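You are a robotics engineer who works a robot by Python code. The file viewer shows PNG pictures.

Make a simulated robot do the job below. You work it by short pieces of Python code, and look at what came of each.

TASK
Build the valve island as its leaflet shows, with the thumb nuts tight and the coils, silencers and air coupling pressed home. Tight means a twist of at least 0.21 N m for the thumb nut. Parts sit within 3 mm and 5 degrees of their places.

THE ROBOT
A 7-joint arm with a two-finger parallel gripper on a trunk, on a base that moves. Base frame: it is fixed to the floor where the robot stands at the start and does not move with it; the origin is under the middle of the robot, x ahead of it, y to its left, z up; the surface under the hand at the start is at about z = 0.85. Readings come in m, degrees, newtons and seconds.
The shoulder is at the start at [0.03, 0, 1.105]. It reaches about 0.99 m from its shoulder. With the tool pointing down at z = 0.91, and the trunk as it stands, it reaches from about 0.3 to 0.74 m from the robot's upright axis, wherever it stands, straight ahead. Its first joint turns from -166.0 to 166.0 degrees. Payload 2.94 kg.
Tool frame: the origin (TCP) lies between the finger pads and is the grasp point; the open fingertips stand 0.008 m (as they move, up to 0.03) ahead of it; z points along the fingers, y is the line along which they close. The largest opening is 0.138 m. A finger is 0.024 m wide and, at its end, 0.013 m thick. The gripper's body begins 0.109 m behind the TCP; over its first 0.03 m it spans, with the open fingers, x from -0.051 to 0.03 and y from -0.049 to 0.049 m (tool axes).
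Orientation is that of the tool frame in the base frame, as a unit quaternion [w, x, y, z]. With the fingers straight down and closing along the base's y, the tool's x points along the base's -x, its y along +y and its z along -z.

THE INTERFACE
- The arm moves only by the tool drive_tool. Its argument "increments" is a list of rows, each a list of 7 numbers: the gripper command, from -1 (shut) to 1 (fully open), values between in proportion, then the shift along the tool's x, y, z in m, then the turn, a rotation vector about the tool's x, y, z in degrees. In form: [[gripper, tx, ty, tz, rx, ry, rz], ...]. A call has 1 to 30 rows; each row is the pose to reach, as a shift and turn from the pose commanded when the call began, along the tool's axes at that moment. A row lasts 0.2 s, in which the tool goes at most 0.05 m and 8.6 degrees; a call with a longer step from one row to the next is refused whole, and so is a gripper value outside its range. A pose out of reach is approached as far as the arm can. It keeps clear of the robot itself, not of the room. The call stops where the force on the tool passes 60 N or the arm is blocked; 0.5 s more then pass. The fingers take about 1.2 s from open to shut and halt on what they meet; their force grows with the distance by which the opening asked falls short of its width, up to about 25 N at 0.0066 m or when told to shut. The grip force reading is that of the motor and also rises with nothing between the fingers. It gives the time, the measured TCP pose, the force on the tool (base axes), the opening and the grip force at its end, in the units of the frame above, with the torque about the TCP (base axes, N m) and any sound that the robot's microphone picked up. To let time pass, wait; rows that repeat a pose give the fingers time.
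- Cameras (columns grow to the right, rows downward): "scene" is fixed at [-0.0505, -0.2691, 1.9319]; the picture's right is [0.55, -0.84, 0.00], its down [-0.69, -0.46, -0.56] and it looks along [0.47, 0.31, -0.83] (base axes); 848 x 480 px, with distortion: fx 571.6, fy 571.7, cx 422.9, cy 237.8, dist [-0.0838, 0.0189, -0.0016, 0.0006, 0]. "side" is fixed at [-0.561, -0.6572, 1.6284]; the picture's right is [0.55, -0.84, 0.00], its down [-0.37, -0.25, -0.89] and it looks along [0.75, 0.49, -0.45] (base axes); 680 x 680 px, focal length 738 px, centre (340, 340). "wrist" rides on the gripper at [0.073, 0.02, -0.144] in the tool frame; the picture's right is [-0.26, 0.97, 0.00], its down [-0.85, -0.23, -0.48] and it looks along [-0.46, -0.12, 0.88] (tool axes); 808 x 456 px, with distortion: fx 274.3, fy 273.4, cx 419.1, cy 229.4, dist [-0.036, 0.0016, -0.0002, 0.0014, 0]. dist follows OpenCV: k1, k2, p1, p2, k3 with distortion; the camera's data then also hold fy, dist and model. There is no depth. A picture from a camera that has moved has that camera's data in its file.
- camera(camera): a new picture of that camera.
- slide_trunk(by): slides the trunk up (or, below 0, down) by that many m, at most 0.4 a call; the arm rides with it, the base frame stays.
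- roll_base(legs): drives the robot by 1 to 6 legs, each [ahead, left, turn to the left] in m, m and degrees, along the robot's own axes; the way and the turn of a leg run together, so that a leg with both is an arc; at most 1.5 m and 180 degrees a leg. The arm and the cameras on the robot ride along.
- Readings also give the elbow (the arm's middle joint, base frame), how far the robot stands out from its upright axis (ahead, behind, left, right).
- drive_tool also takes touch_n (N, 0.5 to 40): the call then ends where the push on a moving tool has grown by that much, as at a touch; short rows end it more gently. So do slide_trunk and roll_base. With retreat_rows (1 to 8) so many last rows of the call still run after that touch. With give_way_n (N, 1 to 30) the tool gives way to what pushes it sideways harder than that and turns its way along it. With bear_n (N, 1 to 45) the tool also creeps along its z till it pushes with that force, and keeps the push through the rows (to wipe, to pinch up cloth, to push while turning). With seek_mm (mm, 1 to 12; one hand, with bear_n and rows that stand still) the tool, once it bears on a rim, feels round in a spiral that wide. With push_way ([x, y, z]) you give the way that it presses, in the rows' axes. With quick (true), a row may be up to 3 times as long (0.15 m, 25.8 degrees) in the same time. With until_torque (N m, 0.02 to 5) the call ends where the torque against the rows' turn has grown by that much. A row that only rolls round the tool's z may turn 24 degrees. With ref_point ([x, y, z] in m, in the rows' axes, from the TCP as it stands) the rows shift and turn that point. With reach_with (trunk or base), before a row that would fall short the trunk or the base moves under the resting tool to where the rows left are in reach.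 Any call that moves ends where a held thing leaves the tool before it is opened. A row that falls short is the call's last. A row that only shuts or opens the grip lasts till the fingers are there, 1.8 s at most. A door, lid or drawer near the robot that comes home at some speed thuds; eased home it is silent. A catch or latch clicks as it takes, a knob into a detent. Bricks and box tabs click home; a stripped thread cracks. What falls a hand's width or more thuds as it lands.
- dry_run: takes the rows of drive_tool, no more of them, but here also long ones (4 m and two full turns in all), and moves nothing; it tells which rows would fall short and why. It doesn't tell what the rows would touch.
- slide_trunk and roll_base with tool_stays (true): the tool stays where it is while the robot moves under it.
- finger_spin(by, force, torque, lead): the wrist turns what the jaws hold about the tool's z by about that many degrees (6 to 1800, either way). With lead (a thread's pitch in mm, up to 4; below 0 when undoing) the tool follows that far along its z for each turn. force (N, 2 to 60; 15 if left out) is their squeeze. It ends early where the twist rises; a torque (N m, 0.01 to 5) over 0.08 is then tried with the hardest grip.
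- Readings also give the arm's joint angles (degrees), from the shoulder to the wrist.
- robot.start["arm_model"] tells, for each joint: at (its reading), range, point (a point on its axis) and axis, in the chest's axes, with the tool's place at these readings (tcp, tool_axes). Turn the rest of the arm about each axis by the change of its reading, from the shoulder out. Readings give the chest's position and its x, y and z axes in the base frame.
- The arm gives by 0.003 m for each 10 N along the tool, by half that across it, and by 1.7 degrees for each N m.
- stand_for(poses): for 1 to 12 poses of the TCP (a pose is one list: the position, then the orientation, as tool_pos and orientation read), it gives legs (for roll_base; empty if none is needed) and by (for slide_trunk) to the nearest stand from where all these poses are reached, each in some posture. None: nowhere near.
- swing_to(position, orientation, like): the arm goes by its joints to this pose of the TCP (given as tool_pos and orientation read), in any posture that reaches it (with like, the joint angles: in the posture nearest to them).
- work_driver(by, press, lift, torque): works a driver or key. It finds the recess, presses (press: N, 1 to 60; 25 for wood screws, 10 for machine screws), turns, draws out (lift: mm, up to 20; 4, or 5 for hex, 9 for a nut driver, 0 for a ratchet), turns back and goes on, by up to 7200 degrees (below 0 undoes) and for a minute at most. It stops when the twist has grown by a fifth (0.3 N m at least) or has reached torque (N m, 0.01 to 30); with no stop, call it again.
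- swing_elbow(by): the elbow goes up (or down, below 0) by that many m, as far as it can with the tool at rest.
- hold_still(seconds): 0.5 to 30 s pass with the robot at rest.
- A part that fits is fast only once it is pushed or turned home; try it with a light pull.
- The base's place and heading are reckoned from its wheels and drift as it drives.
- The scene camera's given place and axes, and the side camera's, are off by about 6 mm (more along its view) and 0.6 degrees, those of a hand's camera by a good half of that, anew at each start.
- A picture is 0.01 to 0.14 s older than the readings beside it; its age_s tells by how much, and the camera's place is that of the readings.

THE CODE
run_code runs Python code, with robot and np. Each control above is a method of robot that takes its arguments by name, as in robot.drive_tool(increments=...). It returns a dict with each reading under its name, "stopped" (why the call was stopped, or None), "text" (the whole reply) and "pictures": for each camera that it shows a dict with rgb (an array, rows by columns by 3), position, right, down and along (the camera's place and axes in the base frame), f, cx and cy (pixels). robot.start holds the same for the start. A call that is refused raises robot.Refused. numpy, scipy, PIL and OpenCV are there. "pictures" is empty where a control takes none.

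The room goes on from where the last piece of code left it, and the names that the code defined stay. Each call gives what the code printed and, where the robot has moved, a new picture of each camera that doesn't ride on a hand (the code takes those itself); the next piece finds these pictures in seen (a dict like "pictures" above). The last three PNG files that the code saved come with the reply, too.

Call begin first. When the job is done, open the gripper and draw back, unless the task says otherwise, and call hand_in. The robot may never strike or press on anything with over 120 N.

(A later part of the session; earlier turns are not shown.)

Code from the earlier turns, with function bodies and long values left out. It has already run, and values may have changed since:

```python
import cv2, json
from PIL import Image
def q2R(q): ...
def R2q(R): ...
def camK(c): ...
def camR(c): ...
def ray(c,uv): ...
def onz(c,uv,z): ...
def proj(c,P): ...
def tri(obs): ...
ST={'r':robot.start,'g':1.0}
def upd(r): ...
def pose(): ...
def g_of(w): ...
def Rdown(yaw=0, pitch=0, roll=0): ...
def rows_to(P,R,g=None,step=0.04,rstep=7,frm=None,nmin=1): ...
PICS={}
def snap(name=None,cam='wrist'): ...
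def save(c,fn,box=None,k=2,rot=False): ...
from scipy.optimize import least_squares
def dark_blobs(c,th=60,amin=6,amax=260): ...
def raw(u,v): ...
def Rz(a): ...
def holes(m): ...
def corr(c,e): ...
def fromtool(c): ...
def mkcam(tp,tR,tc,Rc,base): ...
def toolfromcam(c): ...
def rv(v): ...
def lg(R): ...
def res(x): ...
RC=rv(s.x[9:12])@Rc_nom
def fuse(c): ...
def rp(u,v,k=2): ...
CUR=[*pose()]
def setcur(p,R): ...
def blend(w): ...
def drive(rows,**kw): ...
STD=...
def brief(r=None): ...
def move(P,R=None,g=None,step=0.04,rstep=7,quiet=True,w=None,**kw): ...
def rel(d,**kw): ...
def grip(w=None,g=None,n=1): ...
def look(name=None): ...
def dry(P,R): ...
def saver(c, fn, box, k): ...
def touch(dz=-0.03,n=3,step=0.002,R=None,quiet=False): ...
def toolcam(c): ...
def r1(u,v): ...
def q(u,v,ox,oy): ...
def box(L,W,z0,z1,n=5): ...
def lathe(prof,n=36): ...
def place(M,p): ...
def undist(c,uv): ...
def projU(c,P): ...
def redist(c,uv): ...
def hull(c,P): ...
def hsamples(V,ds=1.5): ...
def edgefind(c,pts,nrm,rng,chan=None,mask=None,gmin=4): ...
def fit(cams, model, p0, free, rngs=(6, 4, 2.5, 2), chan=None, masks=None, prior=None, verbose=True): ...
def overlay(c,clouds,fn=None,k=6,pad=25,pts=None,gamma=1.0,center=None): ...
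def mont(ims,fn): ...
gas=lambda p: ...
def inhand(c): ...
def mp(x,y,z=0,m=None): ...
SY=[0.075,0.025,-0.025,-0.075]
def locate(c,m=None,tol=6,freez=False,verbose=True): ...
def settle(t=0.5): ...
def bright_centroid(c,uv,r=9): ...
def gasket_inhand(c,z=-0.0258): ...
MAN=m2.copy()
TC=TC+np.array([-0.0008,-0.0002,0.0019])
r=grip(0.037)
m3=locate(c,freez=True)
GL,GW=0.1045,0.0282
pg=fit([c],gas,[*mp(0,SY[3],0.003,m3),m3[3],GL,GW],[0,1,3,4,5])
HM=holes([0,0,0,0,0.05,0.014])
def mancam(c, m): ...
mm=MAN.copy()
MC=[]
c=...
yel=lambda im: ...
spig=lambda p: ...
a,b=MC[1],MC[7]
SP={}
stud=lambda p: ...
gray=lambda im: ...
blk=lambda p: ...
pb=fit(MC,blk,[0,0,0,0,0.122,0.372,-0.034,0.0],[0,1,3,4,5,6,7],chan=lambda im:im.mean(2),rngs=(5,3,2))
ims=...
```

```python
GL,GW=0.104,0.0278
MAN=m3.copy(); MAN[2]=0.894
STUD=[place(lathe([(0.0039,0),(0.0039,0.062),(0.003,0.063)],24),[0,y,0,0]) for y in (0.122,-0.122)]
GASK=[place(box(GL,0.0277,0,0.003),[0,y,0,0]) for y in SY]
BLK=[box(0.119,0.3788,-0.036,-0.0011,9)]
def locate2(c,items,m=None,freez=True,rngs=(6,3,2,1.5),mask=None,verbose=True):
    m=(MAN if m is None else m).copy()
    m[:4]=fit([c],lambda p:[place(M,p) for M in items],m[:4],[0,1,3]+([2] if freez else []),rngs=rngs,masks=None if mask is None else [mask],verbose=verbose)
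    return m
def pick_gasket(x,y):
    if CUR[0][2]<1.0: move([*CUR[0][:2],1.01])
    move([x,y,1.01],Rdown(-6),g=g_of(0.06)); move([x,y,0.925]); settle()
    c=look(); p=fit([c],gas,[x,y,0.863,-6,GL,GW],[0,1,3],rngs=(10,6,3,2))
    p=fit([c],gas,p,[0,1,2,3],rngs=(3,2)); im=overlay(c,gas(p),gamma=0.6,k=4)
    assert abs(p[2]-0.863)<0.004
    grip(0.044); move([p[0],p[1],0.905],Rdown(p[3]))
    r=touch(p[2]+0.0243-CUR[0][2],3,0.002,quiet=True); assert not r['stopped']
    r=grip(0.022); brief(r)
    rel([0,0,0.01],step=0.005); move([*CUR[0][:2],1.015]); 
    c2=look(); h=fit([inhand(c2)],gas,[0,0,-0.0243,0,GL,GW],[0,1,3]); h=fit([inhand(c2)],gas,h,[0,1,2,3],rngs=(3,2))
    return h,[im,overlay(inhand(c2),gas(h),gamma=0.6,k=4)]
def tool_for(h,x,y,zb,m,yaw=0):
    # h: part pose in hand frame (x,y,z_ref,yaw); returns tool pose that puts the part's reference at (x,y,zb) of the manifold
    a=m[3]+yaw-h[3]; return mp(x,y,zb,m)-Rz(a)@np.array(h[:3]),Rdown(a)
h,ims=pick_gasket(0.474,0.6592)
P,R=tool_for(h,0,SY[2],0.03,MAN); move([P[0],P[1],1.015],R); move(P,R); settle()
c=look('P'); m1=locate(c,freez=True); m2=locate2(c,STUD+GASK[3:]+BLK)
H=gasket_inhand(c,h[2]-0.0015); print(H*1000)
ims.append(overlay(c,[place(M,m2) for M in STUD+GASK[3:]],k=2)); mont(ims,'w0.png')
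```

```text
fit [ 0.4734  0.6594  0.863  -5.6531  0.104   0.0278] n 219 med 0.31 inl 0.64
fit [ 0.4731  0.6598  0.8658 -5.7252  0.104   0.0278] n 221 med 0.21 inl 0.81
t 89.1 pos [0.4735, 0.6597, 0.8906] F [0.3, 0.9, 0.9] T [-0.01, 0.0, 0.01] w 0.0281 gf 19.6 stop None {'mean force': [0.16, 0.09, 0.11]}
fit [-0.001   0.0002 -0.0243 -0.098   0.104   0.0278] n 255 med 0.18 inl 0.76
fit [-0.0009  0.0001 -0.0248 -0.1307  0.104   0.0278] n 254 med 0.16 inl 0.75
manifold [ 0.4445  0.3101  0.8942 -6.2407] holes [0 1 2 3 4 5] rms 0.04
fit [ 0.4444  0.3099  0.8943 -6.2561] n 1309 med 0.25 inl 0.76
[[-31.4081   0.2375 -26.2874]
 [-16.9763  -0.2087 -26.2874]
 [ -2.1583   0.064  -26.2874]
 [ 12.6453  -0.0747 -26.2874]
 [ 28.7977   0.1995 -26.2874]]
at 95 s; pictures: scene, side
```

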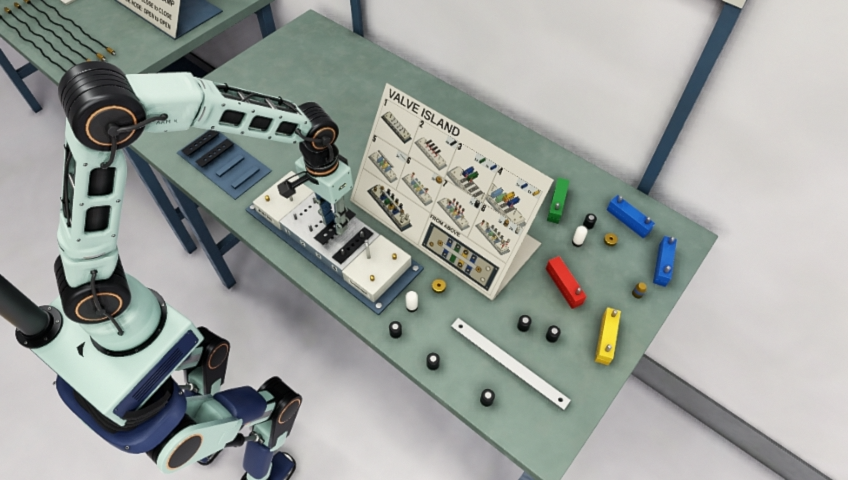

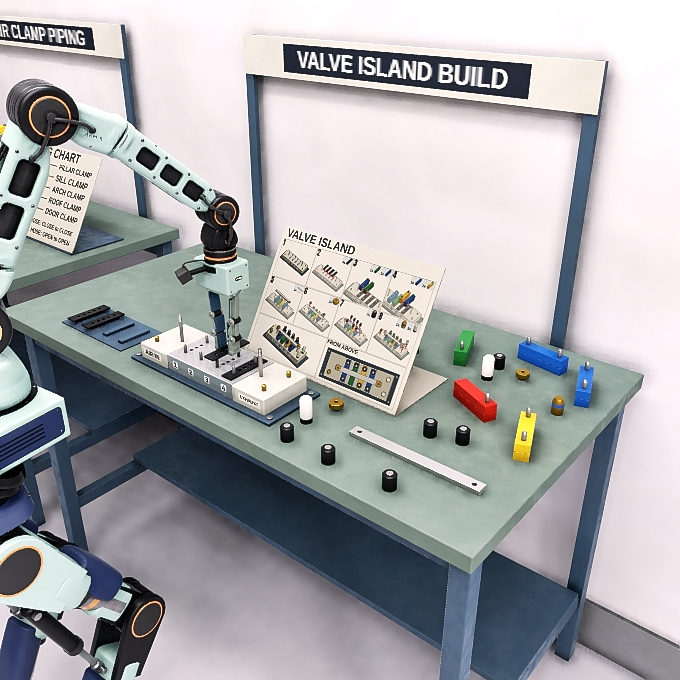

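```python
def mont(ims,fn):
    h=max(i.shape[0] for i in ims)
    A=np.hstack([np.pad(i,((0,h-i.shape[0]),(0,6),(0,0))) for i in ims])
    if A.shape[1]>1600: k=1600/A.shape[1]; A=cv2.resize(A,None,fx=k,fy=k,interpolation=cv2.INTER_AREA)
    Image.fromarray(A).save(fn)
def meanF(t=0.5):
    r=settle(t); return np.array(r['mean force'])
def insert(zgoal,n=4,over=0.003,tries=5,tol=0.0015):
    # go down to TCP height zgoal; ease sideways with lateral force
    for i in range(tries):
        r=touch(zgoal-over-CUR[0][2],n,0.0012,quiet=True)
        F=meanF(); print('  z',round(CUR[0][2],4),'goal',round(zgoal,4),'F',F,'stopped' if r['stopped'] else 'free')
        if not r['stopped'] or CUR[0][2]<zgoal+tol: return True
        if np.linalg.norm(F[:2])<0.7: return False
        rel([*np.clip(F[:2]*0.00025,-0.0008,0.0008),0],step=0.001)
    return False
def align(h,x,y,zb,loc,yaw=0,it=2):
    global MAN
    for i in range(it):
        c=look('A'); m=loc(c); MAN=m.copy()
        P,R=tool_for(h,x,y,zb,m,yaw); d=P-CUR[0]; a=lg(R@CUR[1].T)[2]
        print('  corr mm',np.round(d*1000,2),'yaw',round(a,2))
        if np.linalg.norm(d[:2])<0.0003 and abs(a)<0.25: break
        move(P,R,step=0.003); settle()
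    return c
def put_gasket(h,i,loc):
    align(h,0,SY[i],0.027,loc,it=3)
    ok=insert(MAN[2]+0.030)
    return ok
ok=put_gasket(h,2,lambda c:locate(c,freez=True)); print(ok)
c=look(); overlay(c,[place(M,MAN) for M in GASK[2:]],'w0.png',k=4,gamma=0.7)
```

```text
manifold [ 0.4445  0.3101  0.8942 -6.2418] holes [0 1 2 3 4 5] rms 0.04
  corr mm [-0.68 -0.55 -2.76] yaw -0.51
manifold [ 0.4451  0.3106  0.8939 -6.2613] holes [0 1 2 3 4 5] rms 0.04
  corr mm [ 0.55  0.53 -0.29] yaw -0.02
manifold [ 0.4453  0.3097  0.8937 -6.283 ] holes [0 1 2 3 4 5] rms 0.03
  corr mm [ 0.27 -0.87 -0.2 ] yaw -0.02
  z 0.9248 goal 0.9237 F [ 0.16 -0.55  0.82] stopped
True
at 103 s; pictures: scene, side, w0.png
```

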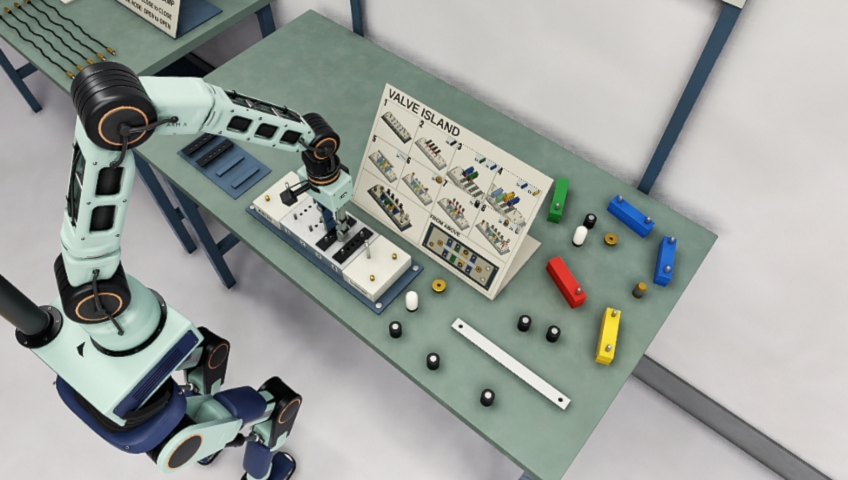

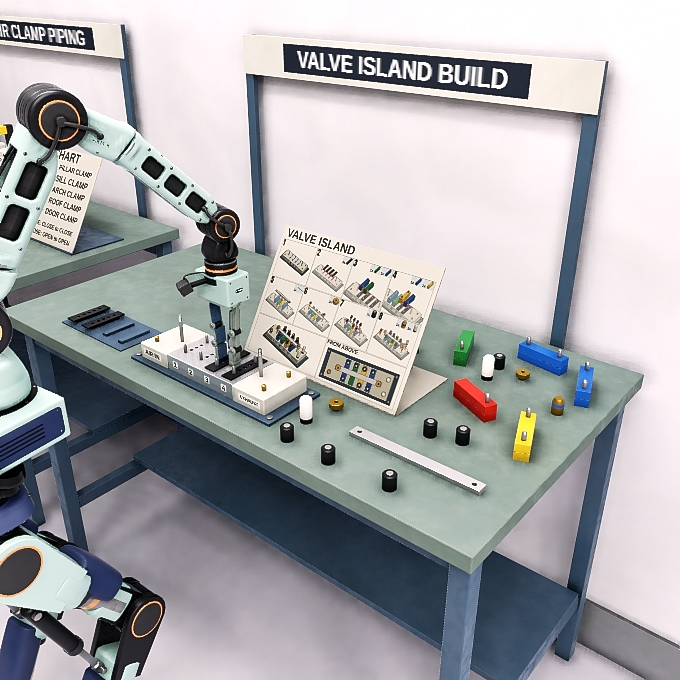

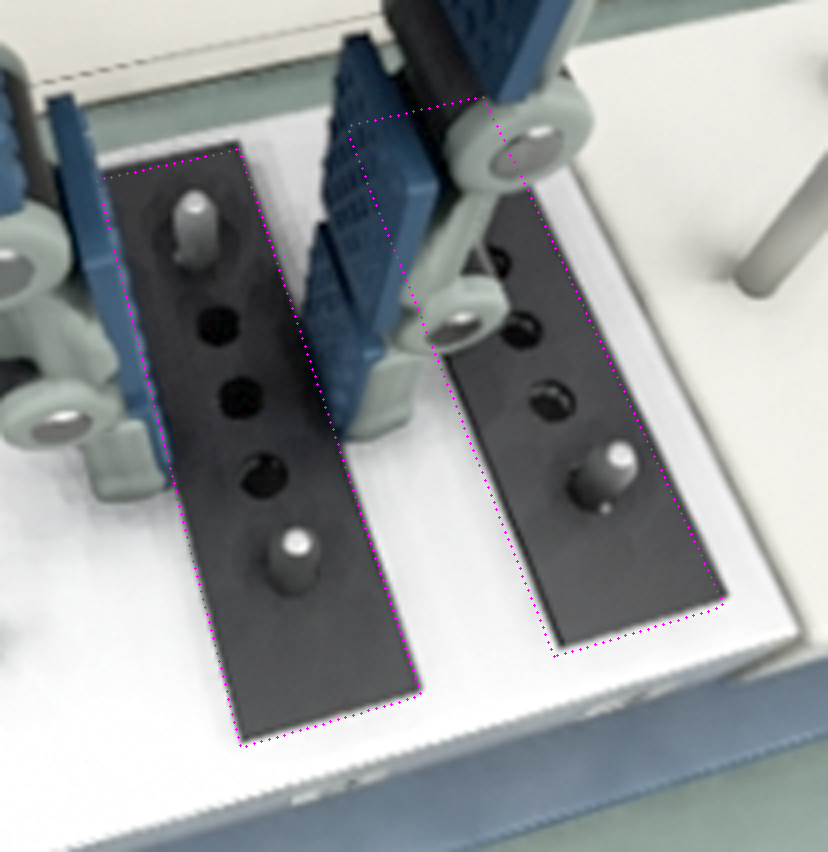

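```python
def release_gasket():
    rel([0,0,0.0005]); r=grip(0.036)
    rel([0,0,0.03],step=0.01); move([*CUR[0][:2],1.015])
release_gasket()
h,ims=pick_gasket(0.4795,0.7205)
P,R=tool_for(h,0,SY[1],0.03,MAN); move([P[0],P[1],1.015],R); move(P,R); settle()
ok=put_gasket(h,1,lambda c:locate2(c,STUD+GASK[2:]+BLK)); print(ok)
c=look(); ims.append(overlay(c,[place(M,MAN) for M in GASK[1:]],k=3,gamma=0.7)); mont(ims,'w0.png')
```

```text
fit [ 0.4807  0.7175  0.863  -5.924   0.104   0.0278] n 216 med 0.32 inl 0.65
fit [ 0.4804  0.7179  0.8656 -5.9489  0.104   0.0278] n 220 med 0.21 inl 0.82
t 114.0 pos [0.4803, 0.7197, 0.89] F [0.0, -0.1, 0.5] T [0.0, -0.02, -0.01] w 0.0284 gf 19.1 stop None {'mean force': [-0.05, 0.12, 0.02]}
fit [-0.0007  0.0001 -0.0243 -0.0443  0.104   0.0278] n 252 med 0.21 inl 0.76
fit [-0.0007  0.0001 -0.0242 -0.0388  0.104   0.0278] n 252 med 0.2 inl 0.77
fit [ 0.4473  0.3084  0.8939 -5.8249] n 1454 med 0.23 inl 0.83
  corr mm [ 1.74 -1.32 -2.82] yaw 0.46
fit [ 0.4461  0.3093  0.8946 -5.8163] n 1496 med 0.31 inl 0.8
  corr mm [-1.24  0.91  0.69] yaw 0.01
fit [ 0.4454  0.3094  0.8943 -5.8091] n 1487 med 0.28 inl 0.81
  corr mm [-0.66  0.07 -0.26] yaw 0.01
  z 0.9246 goal 0.9243 F [0.41 0.35 0.38] stopped
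True
at 128 s; pictures: scene, side, w0.png
```

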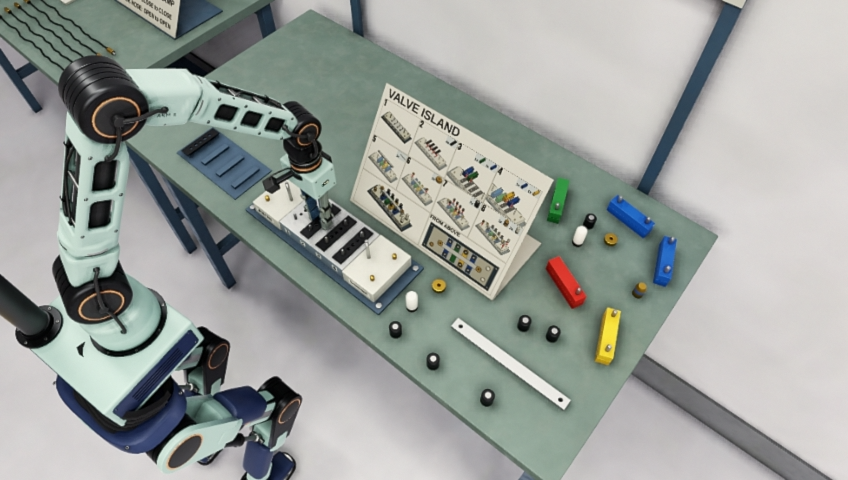

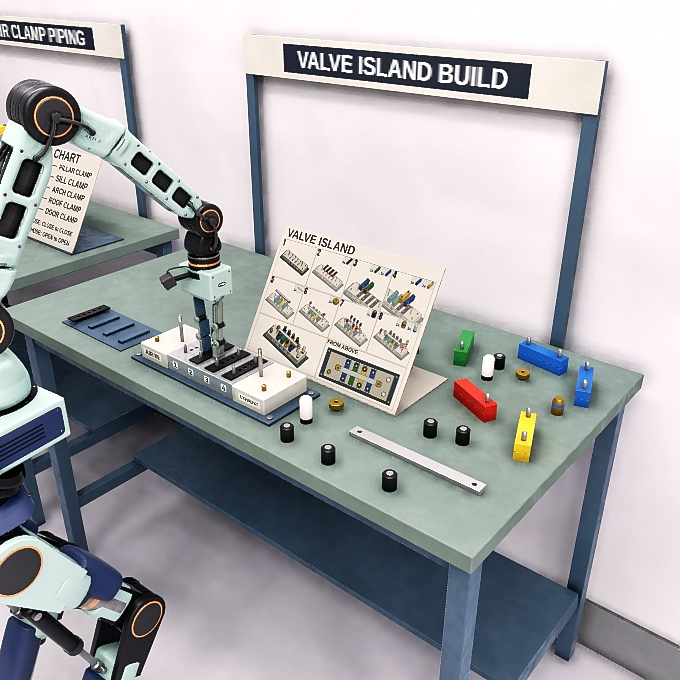

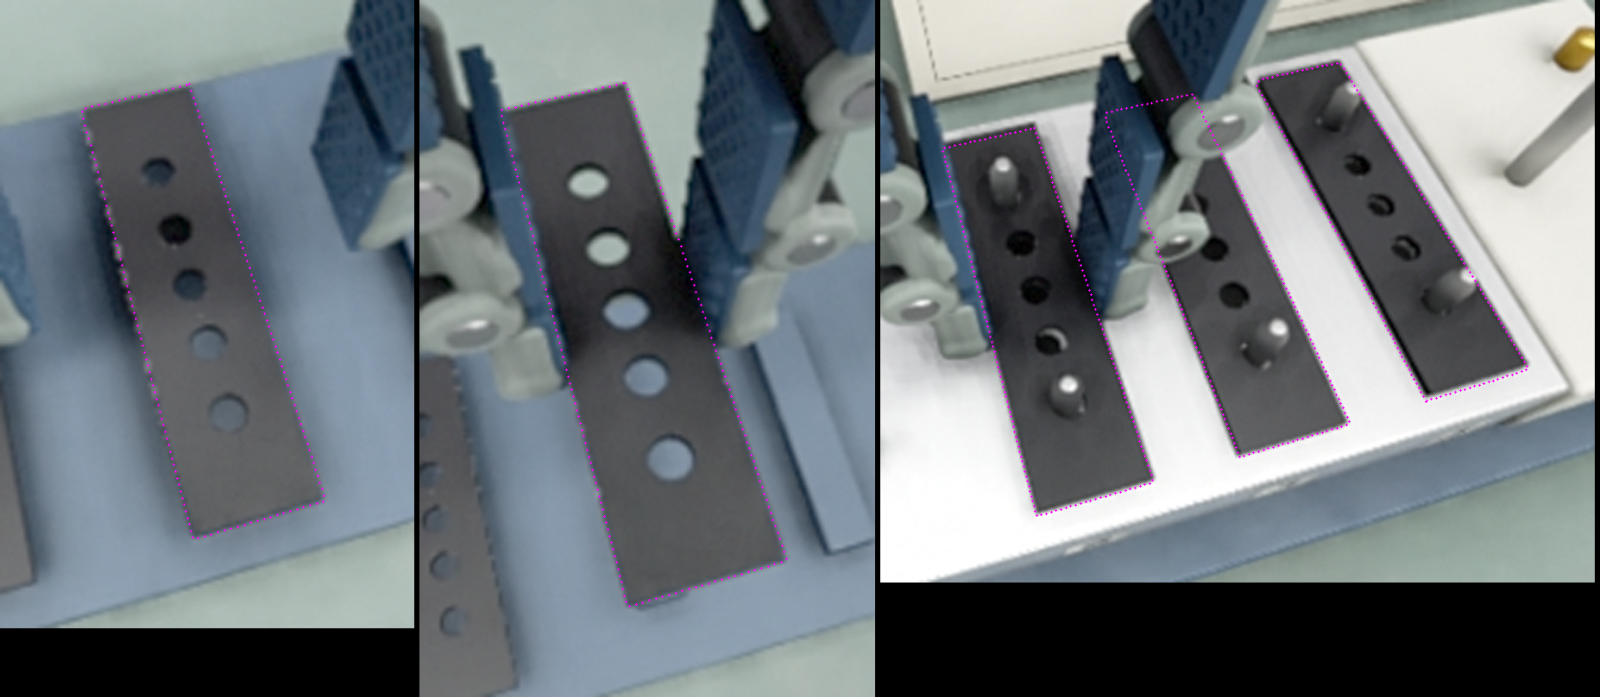

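```python
release_gasket()
h,ims=pick_gasket(0.487,0.7785)
P,R=tool_for(h,0,SY[0],0.033,MAN); move([P[0],P[1],1.015],R); move(P,R); rel([0,0,-0.003],step=0.001); settle()
ok=put_gasket(h,0,lambda c:locate2(c,STUD+GASK[1:]+BLK)); print(ok)
c=look(); ims.append(overlay(c,[place(M,MAN) for M in GASK],k=3,gamma=0.7)); mont(ims,'w0.png')
```

```text
fit [ 0.4856  0.7782  0.863  -5.9118  0.104   0.0278] n 214 med 0.31 inl 0.57
fit [ 0.4853  0.7788  0.8662 -5.9387  0.104   0.0278] n 219 med 0.24 inl 0.7
t 140.2 pos [0.4854, 0.7778, 0.8888] F [-1.1, 0.5, 0.1] T [0.01, 0.0, 0.01] w 0.028 gf 19.4 stop None {'mean force': [-0.19, -0.04, -0.1]}
fit [-0.0001  0.0001 -0.0243 -0.0271  0.104   0.0278] n 248 med 0.17 inl 0.78
fit [-0.0001  0.0001 -0.0242 -0.0293  0.104   0.0278] n 249 med 0.17 inl 0.78
fit [ 0.4453  0.3107  0.8964 -5.8451] n 1647 med 0.26 inl 0.8
  corr mm [-0.07  1.34 -0.9 ] yaw -0.04
fit [ 0.4449  0.3107  0.8966 -5.8853] n 1653 med 0.28 inl 0.81
  corr mm [-0.34 -0.05  0.17] yaw -0.04
fit [ 0.4445  0.3106  0.8967 -5.9213] n 1650 med 0.27 inl 0.82
  corr mm [-0.37 -0.06  0.11] yaw -0.04
  z 0.9246 goal 0.9267 F [0.51 0.16 0.67] stopped
True
at 155 s; pictures: scene, side, w0.png
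```

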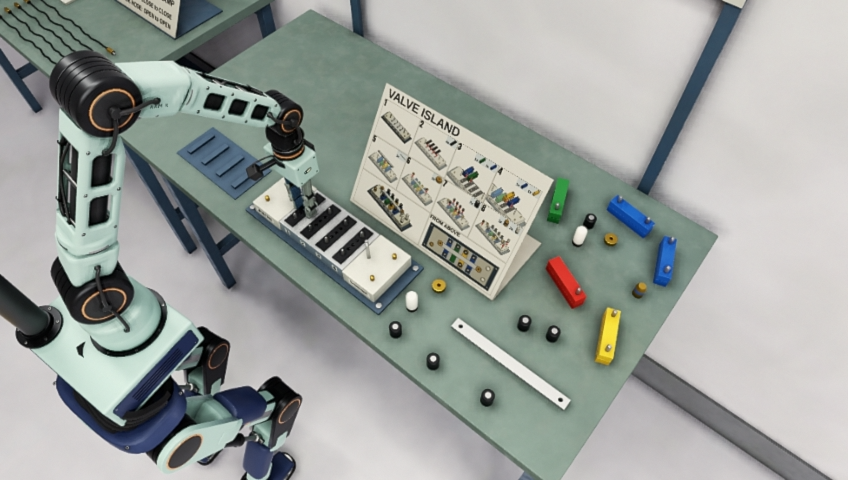

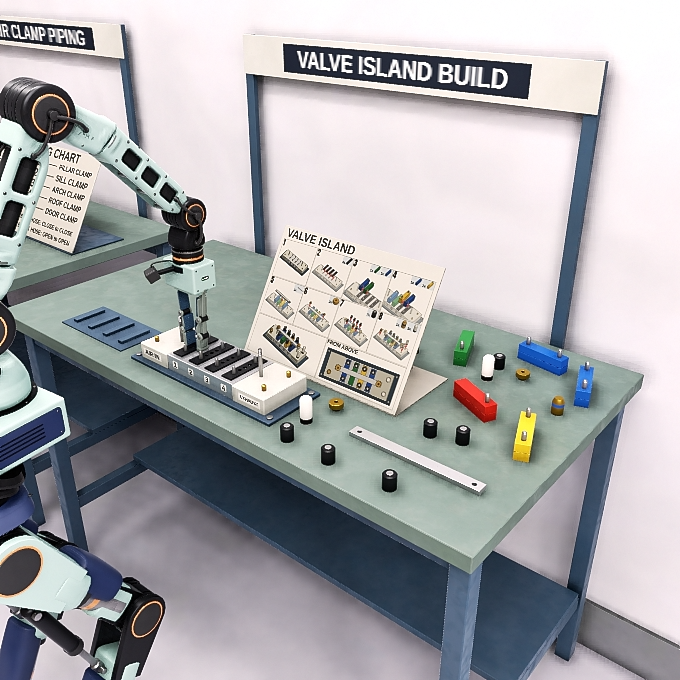

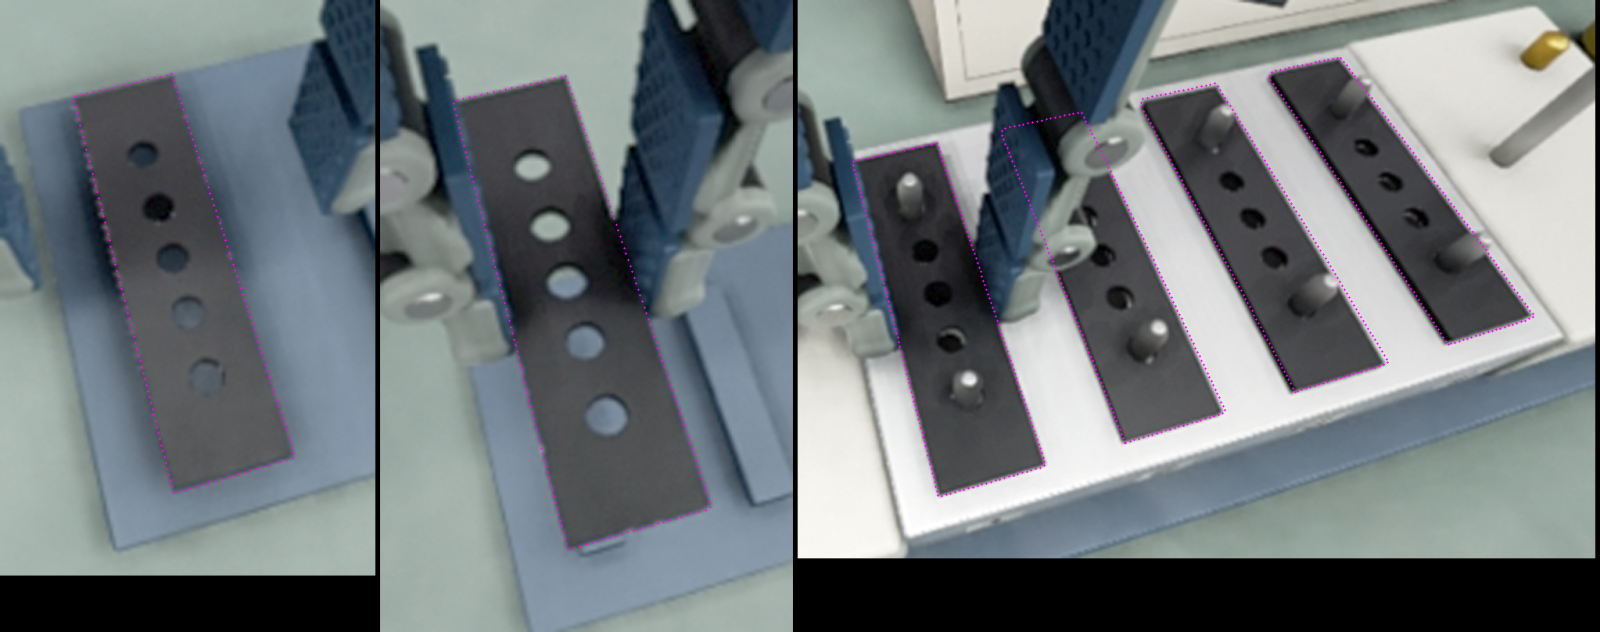

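```python
release_gasket(); grip(0.138)
move(mp(0.0,0.0,0.105),Rdown(-6,20)); settle()
c=look('GD'); MAN[2]=0.894; m=locate2(c,STUD+BLK+GASK); 
for i in range(4):
    p=fit([c],gas,[*mp(0,SY[i],0.003,m),m[3],GL,GW],[0,1,2,3],rngs=(3,2),verbose=False); print(i+1,(Rz(-m[3])@(p[:3]-m[:3]))*1000,p[3]-m[3])
save(c,'w0.png',k=2,rot=True)
```

```text
fit [ 0.4428  0.3108  0.8972 -5.9771] n 1759 med 0.18 inl 0.89
1 [-0.2466 75.1509  2.8633] 0.009883168440151913
2 [-0.1337 24.8037  2.9154] -0.2670857906567399
3 [ -0.2792 -24.9379   2.9616] -0.3894330665175536
4 [  0.3161 -75.1362   2.9215] 0.2129216935451792
at 161 s; pictures: scene, side, w0.png
```

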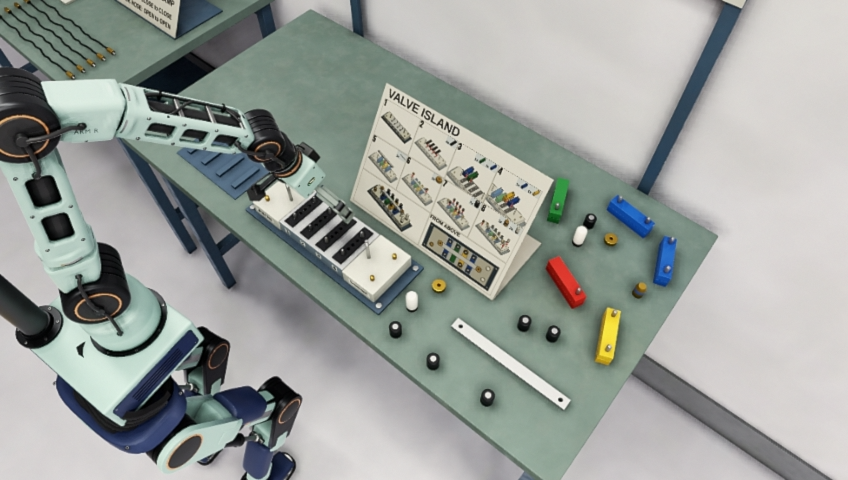

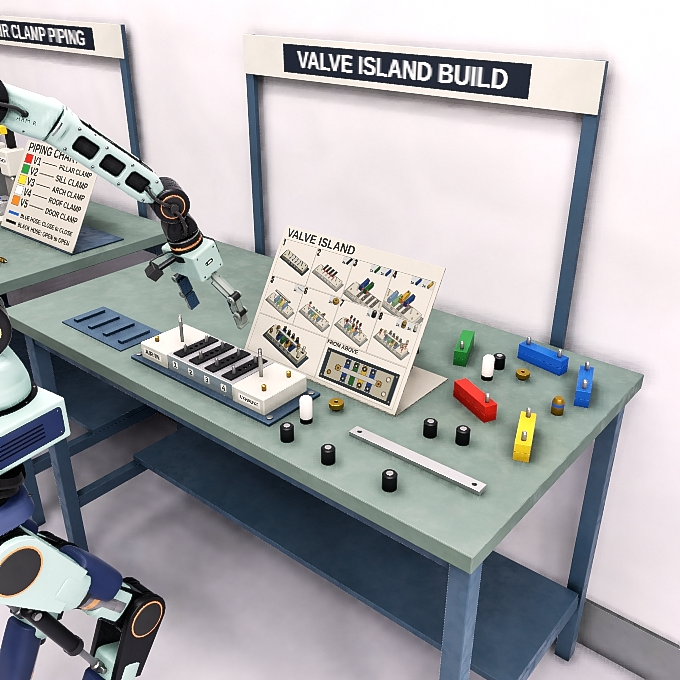

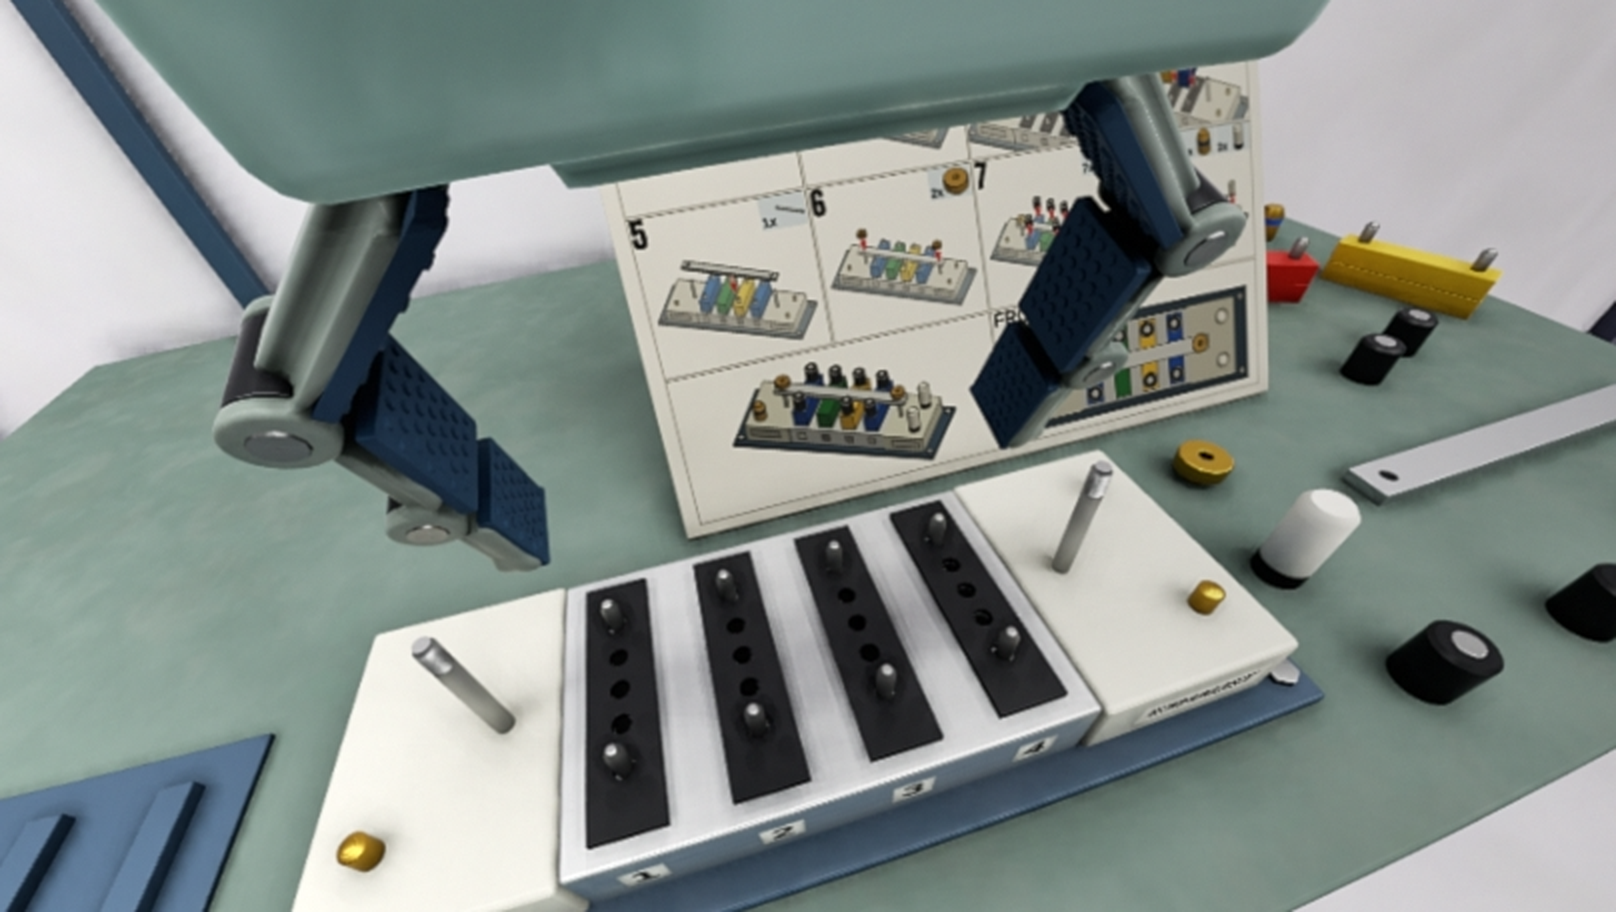

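```python
move([0.42,0.40,1.15],Rdown(-6))
sc2,sd2=snap(cam='scene'),snap(cam='side')
Image.fromarray(np.hstack([cv2.resize(sc2['rgb'][250:480,0:320],None,fx=2.5,fy=2.5),cv2.resize(sd2['rgb'][370:680,0:200],(371,575))])).save('w0.png')
print(tri([(sc2,(204,336)),(sd2,(63,400))]))
print('knee',tri([(sc2,(287,405)),(sd2,(146,616))]))
print('shelf front', onz(sd2,(133,457),0.3),onz(sd2,(133,457),0.25), 'leg',onz(sd2,(560,660),0.0))
for P,y in (([0.876,-0.249,0.90],80),([0.769,0.0135,0.90],0)):
    print(robot.stand_for(poses=[P+R2q(Rdown(y))])['text'])
```

```text
(array([0.0765, 0.3021, 0.9843]), [array([-5.9,  0.5]), array([6.4, 0.7])])
knee (array([0.1429, 0.2862, 0.4378]), [array([ 1.2, -0.1]), array([-1.6, -0.1])])
shelf front [0.6439 0.8877 0.3   ] [0.6893 0.9459 0.25  ] leg [ 0.8983 -0.3962  0.    ]
legs: [[0.45, -1.125, 0.0]]
by: 0.0
legs: [[0.15, -0.375, 0.0]]
by: 0.0
at 163 s; pictures: scene, side, w0.png
```

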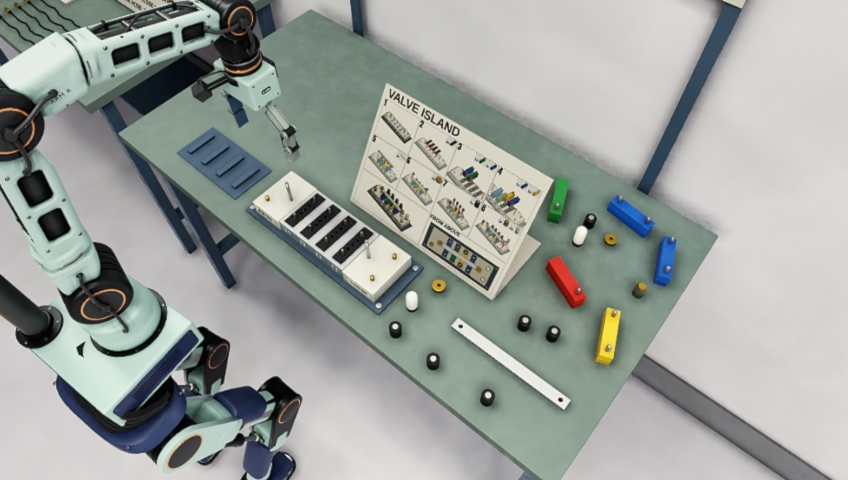

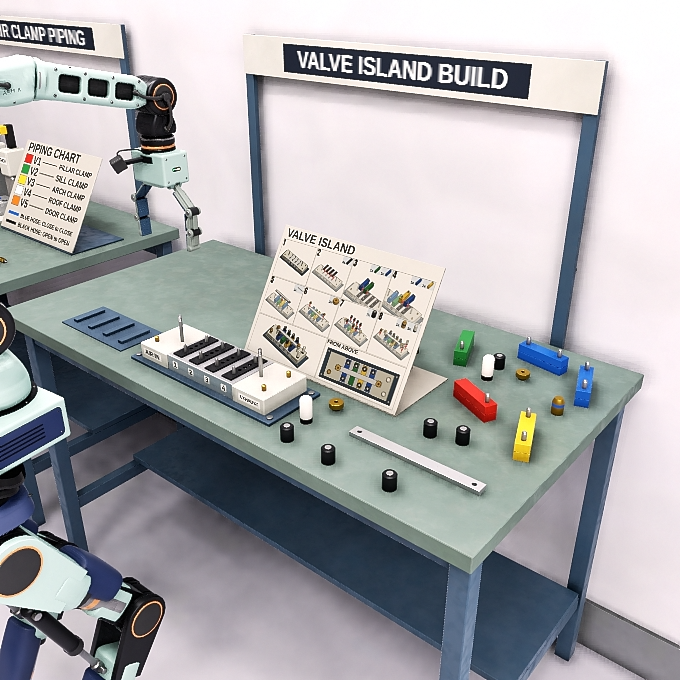

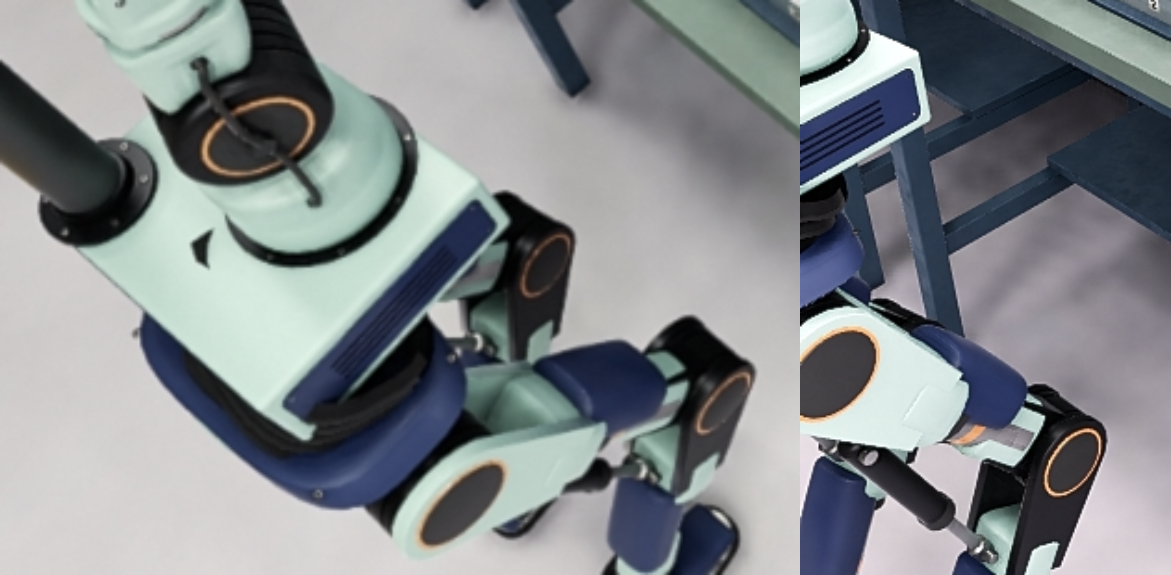

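```python
def roll(legs,**kw):
    t0=ST['r']['time_s']; r=upd(robot.roll_base(legs=legs,**kw)); setcur(*pose())
    print('base',r['robot x, y, heading'],'dt',round(r['time_s']-t0,1)); brief(r); return r
move([0.40,0.47,1.19],Rdown(-6))
roll([[0.0,-0.48,-6.3]])
roll([[0.04,0,0]])
```

```text
base [-0.022, -0.0257, -6.1] dt 4.6
t 169.1 pos [0.3774, -0.0576, 1.1902] F [-0.1, 0.2, 0.0] T [0.02, -0.01, 0.03] w 0.1374 gf 0.0 stop None {}
base [0.019, -0.0295, -6.1] dt 1.1
t 170.2 pos [0.4189, -0.0615, 1.1909] F [-0.1, -0.7, 0.8] T [0.02, -0.02, -0.01] w 0.1374 gf 0.0 stop None {}
at 170 s; pictures: scene, side
```

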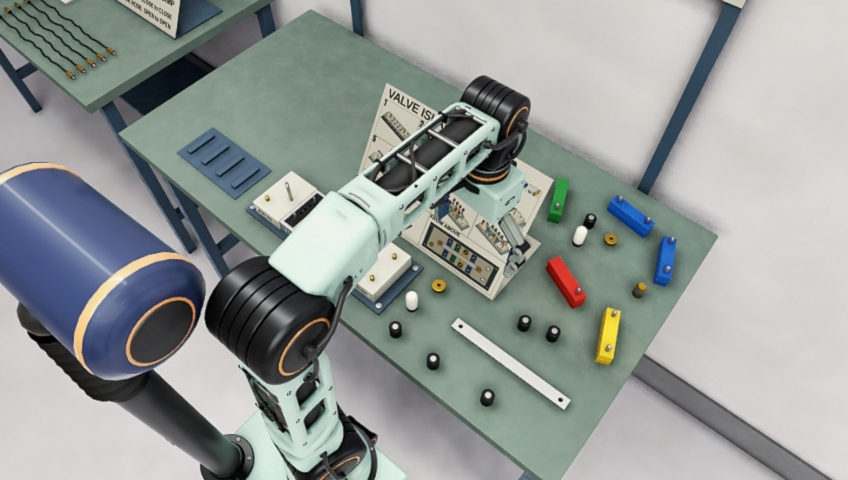

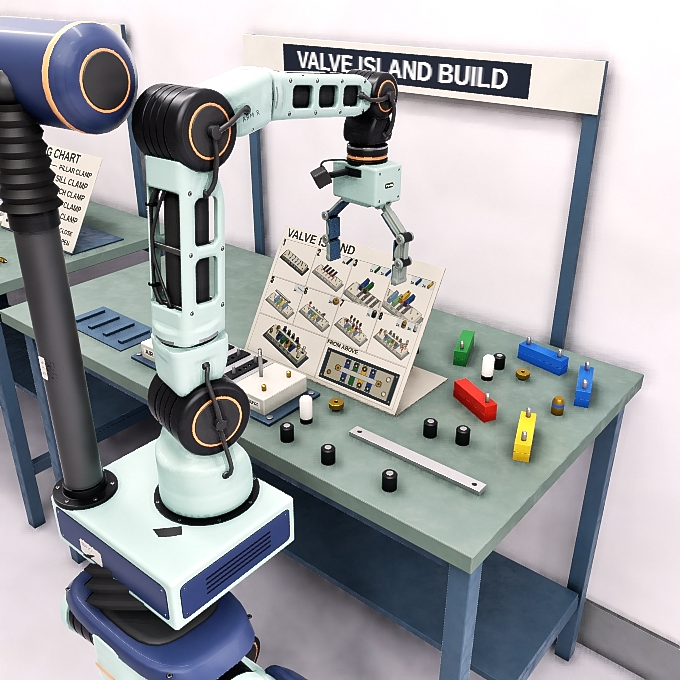

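```python
move([0.36,-0.12,1.12],Rdown(-6,-25)); settle()
c=look('B0'); save(c,'w0.png',k=2,rot=True)
```

```text
at 172 s; pictures: scene, side, w0.png
```

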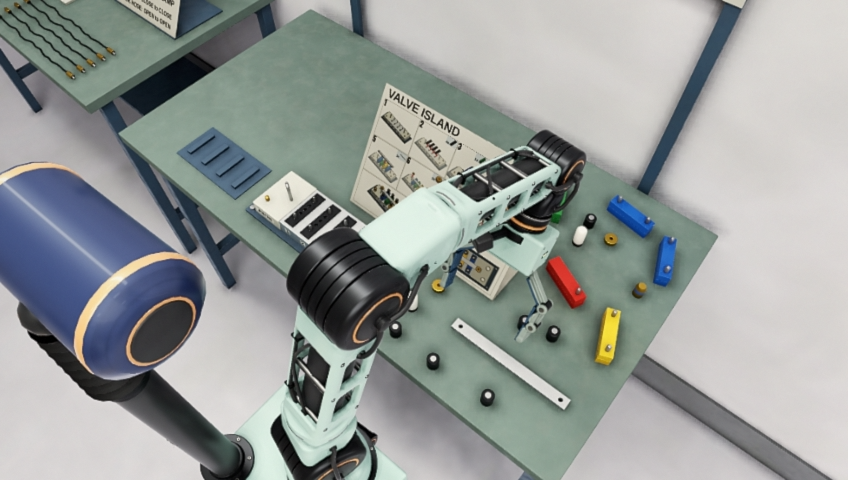

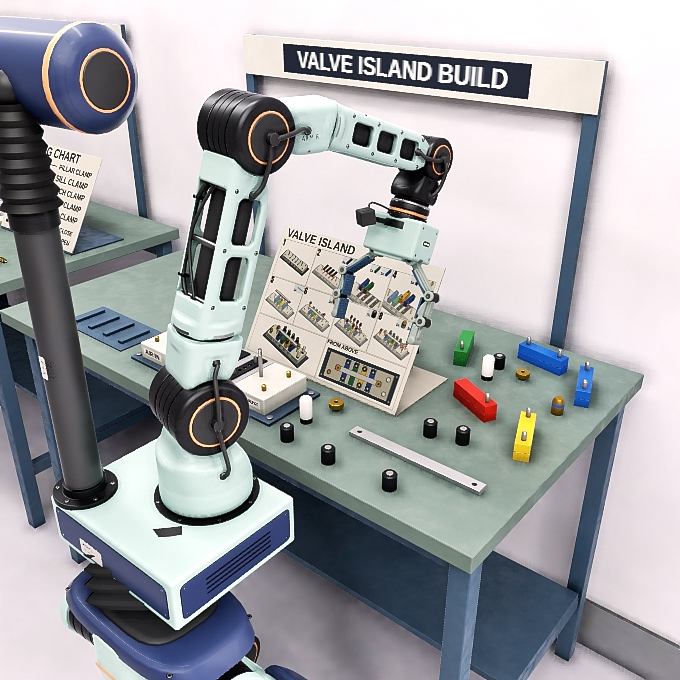

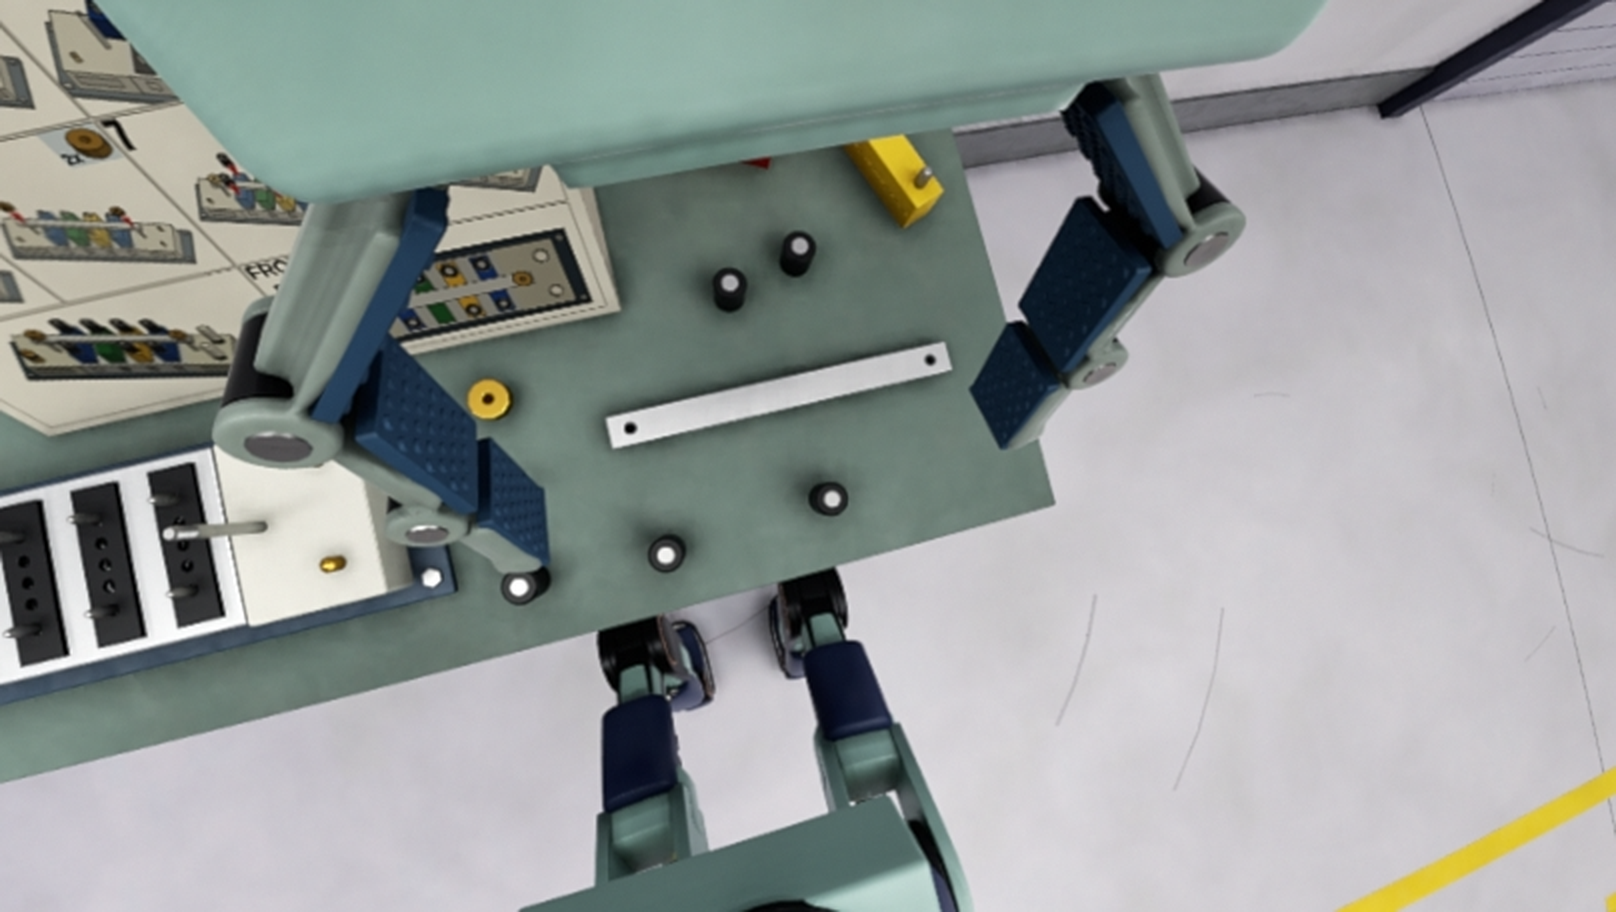

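```python
print('chest front',onz(c,rp(890,797),0.865),onz(c,rp(925,868),0.965),onz(c,rp(530,908),0.865))
print('edge',onz(c,rp(1054,504),0.851),onz(c,rp(700,600),0.851),onz(c,rp(0,783),0.851))
move([0.38,-0.10,1.17],Rdown(-6))
roll([[0.04,0,0]])
```

```text
chest front [ 0.0925 -0.1451  0.865 ] [ 0.1092 -0.1394  0.965 ] [0.1216 0.1228 0.865 ]
edge [ 0.25   -0.3603  0.851 ] [ 0.2817 -0.0603  0.851 ] [0.331  0.4458 0.851 ]
t 174.0 pos [0.3708, -0.1071, 1.1508] F [-0.8, 0.5, -0.4] T [-0.03, -0.1, -0.02] w 0.1374 gf 0.1 stop stopped in row 4: the arm was blocked (arm near the robot's body); the commanded pose is now the measured one {'stops so far': 1, 'stopped in row 4': "the arm was blocked (arm near the robot's body); the commanded pose is now the measured one"}
base [0.0614, -0.0324, -6.0] dt 1.1
t 175.1 pos [0.4131, -0.1129, 1.1523] F [0.3, 0.2, -0.4] T [-0.01, 0.01, -0.01] w 0.1374 gf 0.0 stop None {'stops so far': 1}
at 175 s; pictures: scene, side
```

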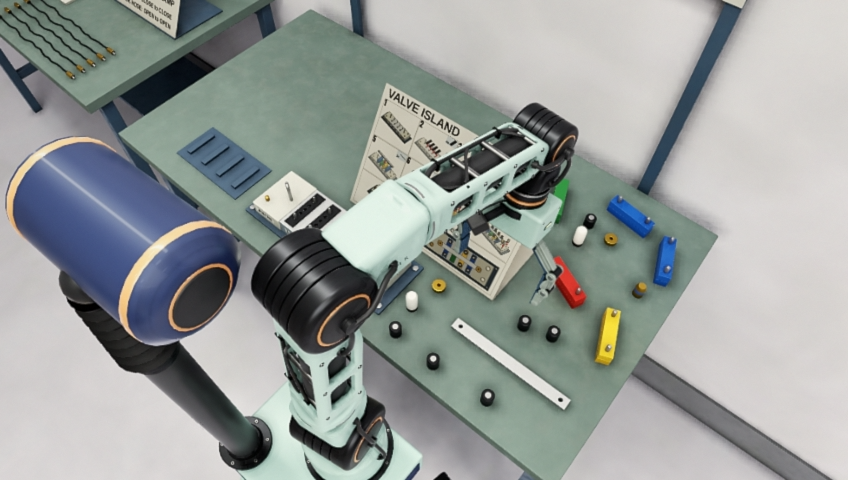

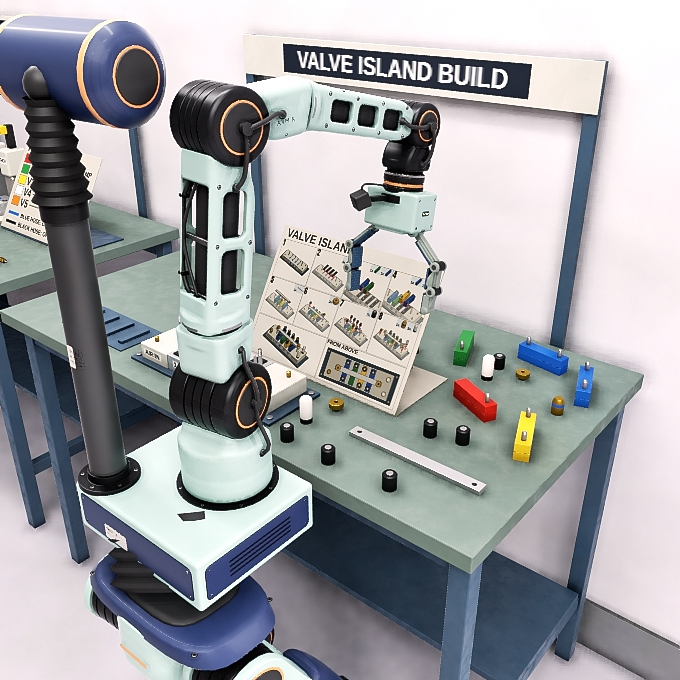

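```python
STD.add('stops so far')
_move=move
class Stop(Exception): pass
def move(P,R=None,check=True,**kw):
    P=np.array(P,float); R=CUR[1] if R is None else R
    if check and (np.linalg.norm(P-CUR[0])>0.05 or np.linalg.norm(lg(R@CUR[1].T))>10):
        t=dry(P,R)
        if not t.startswith('every row is in reach'): raise Stop('dry: '+t)
    r=_move(P,R,**kw)
    if r['stopped'] and 'touch_n' not in kw: raise Stop(r['stopped'])
    return r
move([0.52,-0.22,1.12],Rdown(-6))
print(ST['r']['joint angles'])
roll([[0.035,0,0]])
roll([[0.03,0,0]])
```

```text
[0.1, 15.1, -21.1, 89.9, 5.7, 76.3, -21.7]
base [0.0915, -0.0415, -5.8] dt 1.0
t 177.3 pos [0.5556, -0.2224, 1.1192] F [0.6, -0.1, -0.5] T [-0.02, 0.01, 0.03] w 0.1374 gf 0.0 stop None {}
base [0.1231, -0.0343, -6.2] dt 1.3
t 178.6 pos [0.5835, -0.2262, 1.1199] F [-0.4, -0.3, 0.4] T [0.0, 0.01, -0.03] w 0.1374 gf 0.0 stop None {}
at 179 s; pictures: scene, side
```

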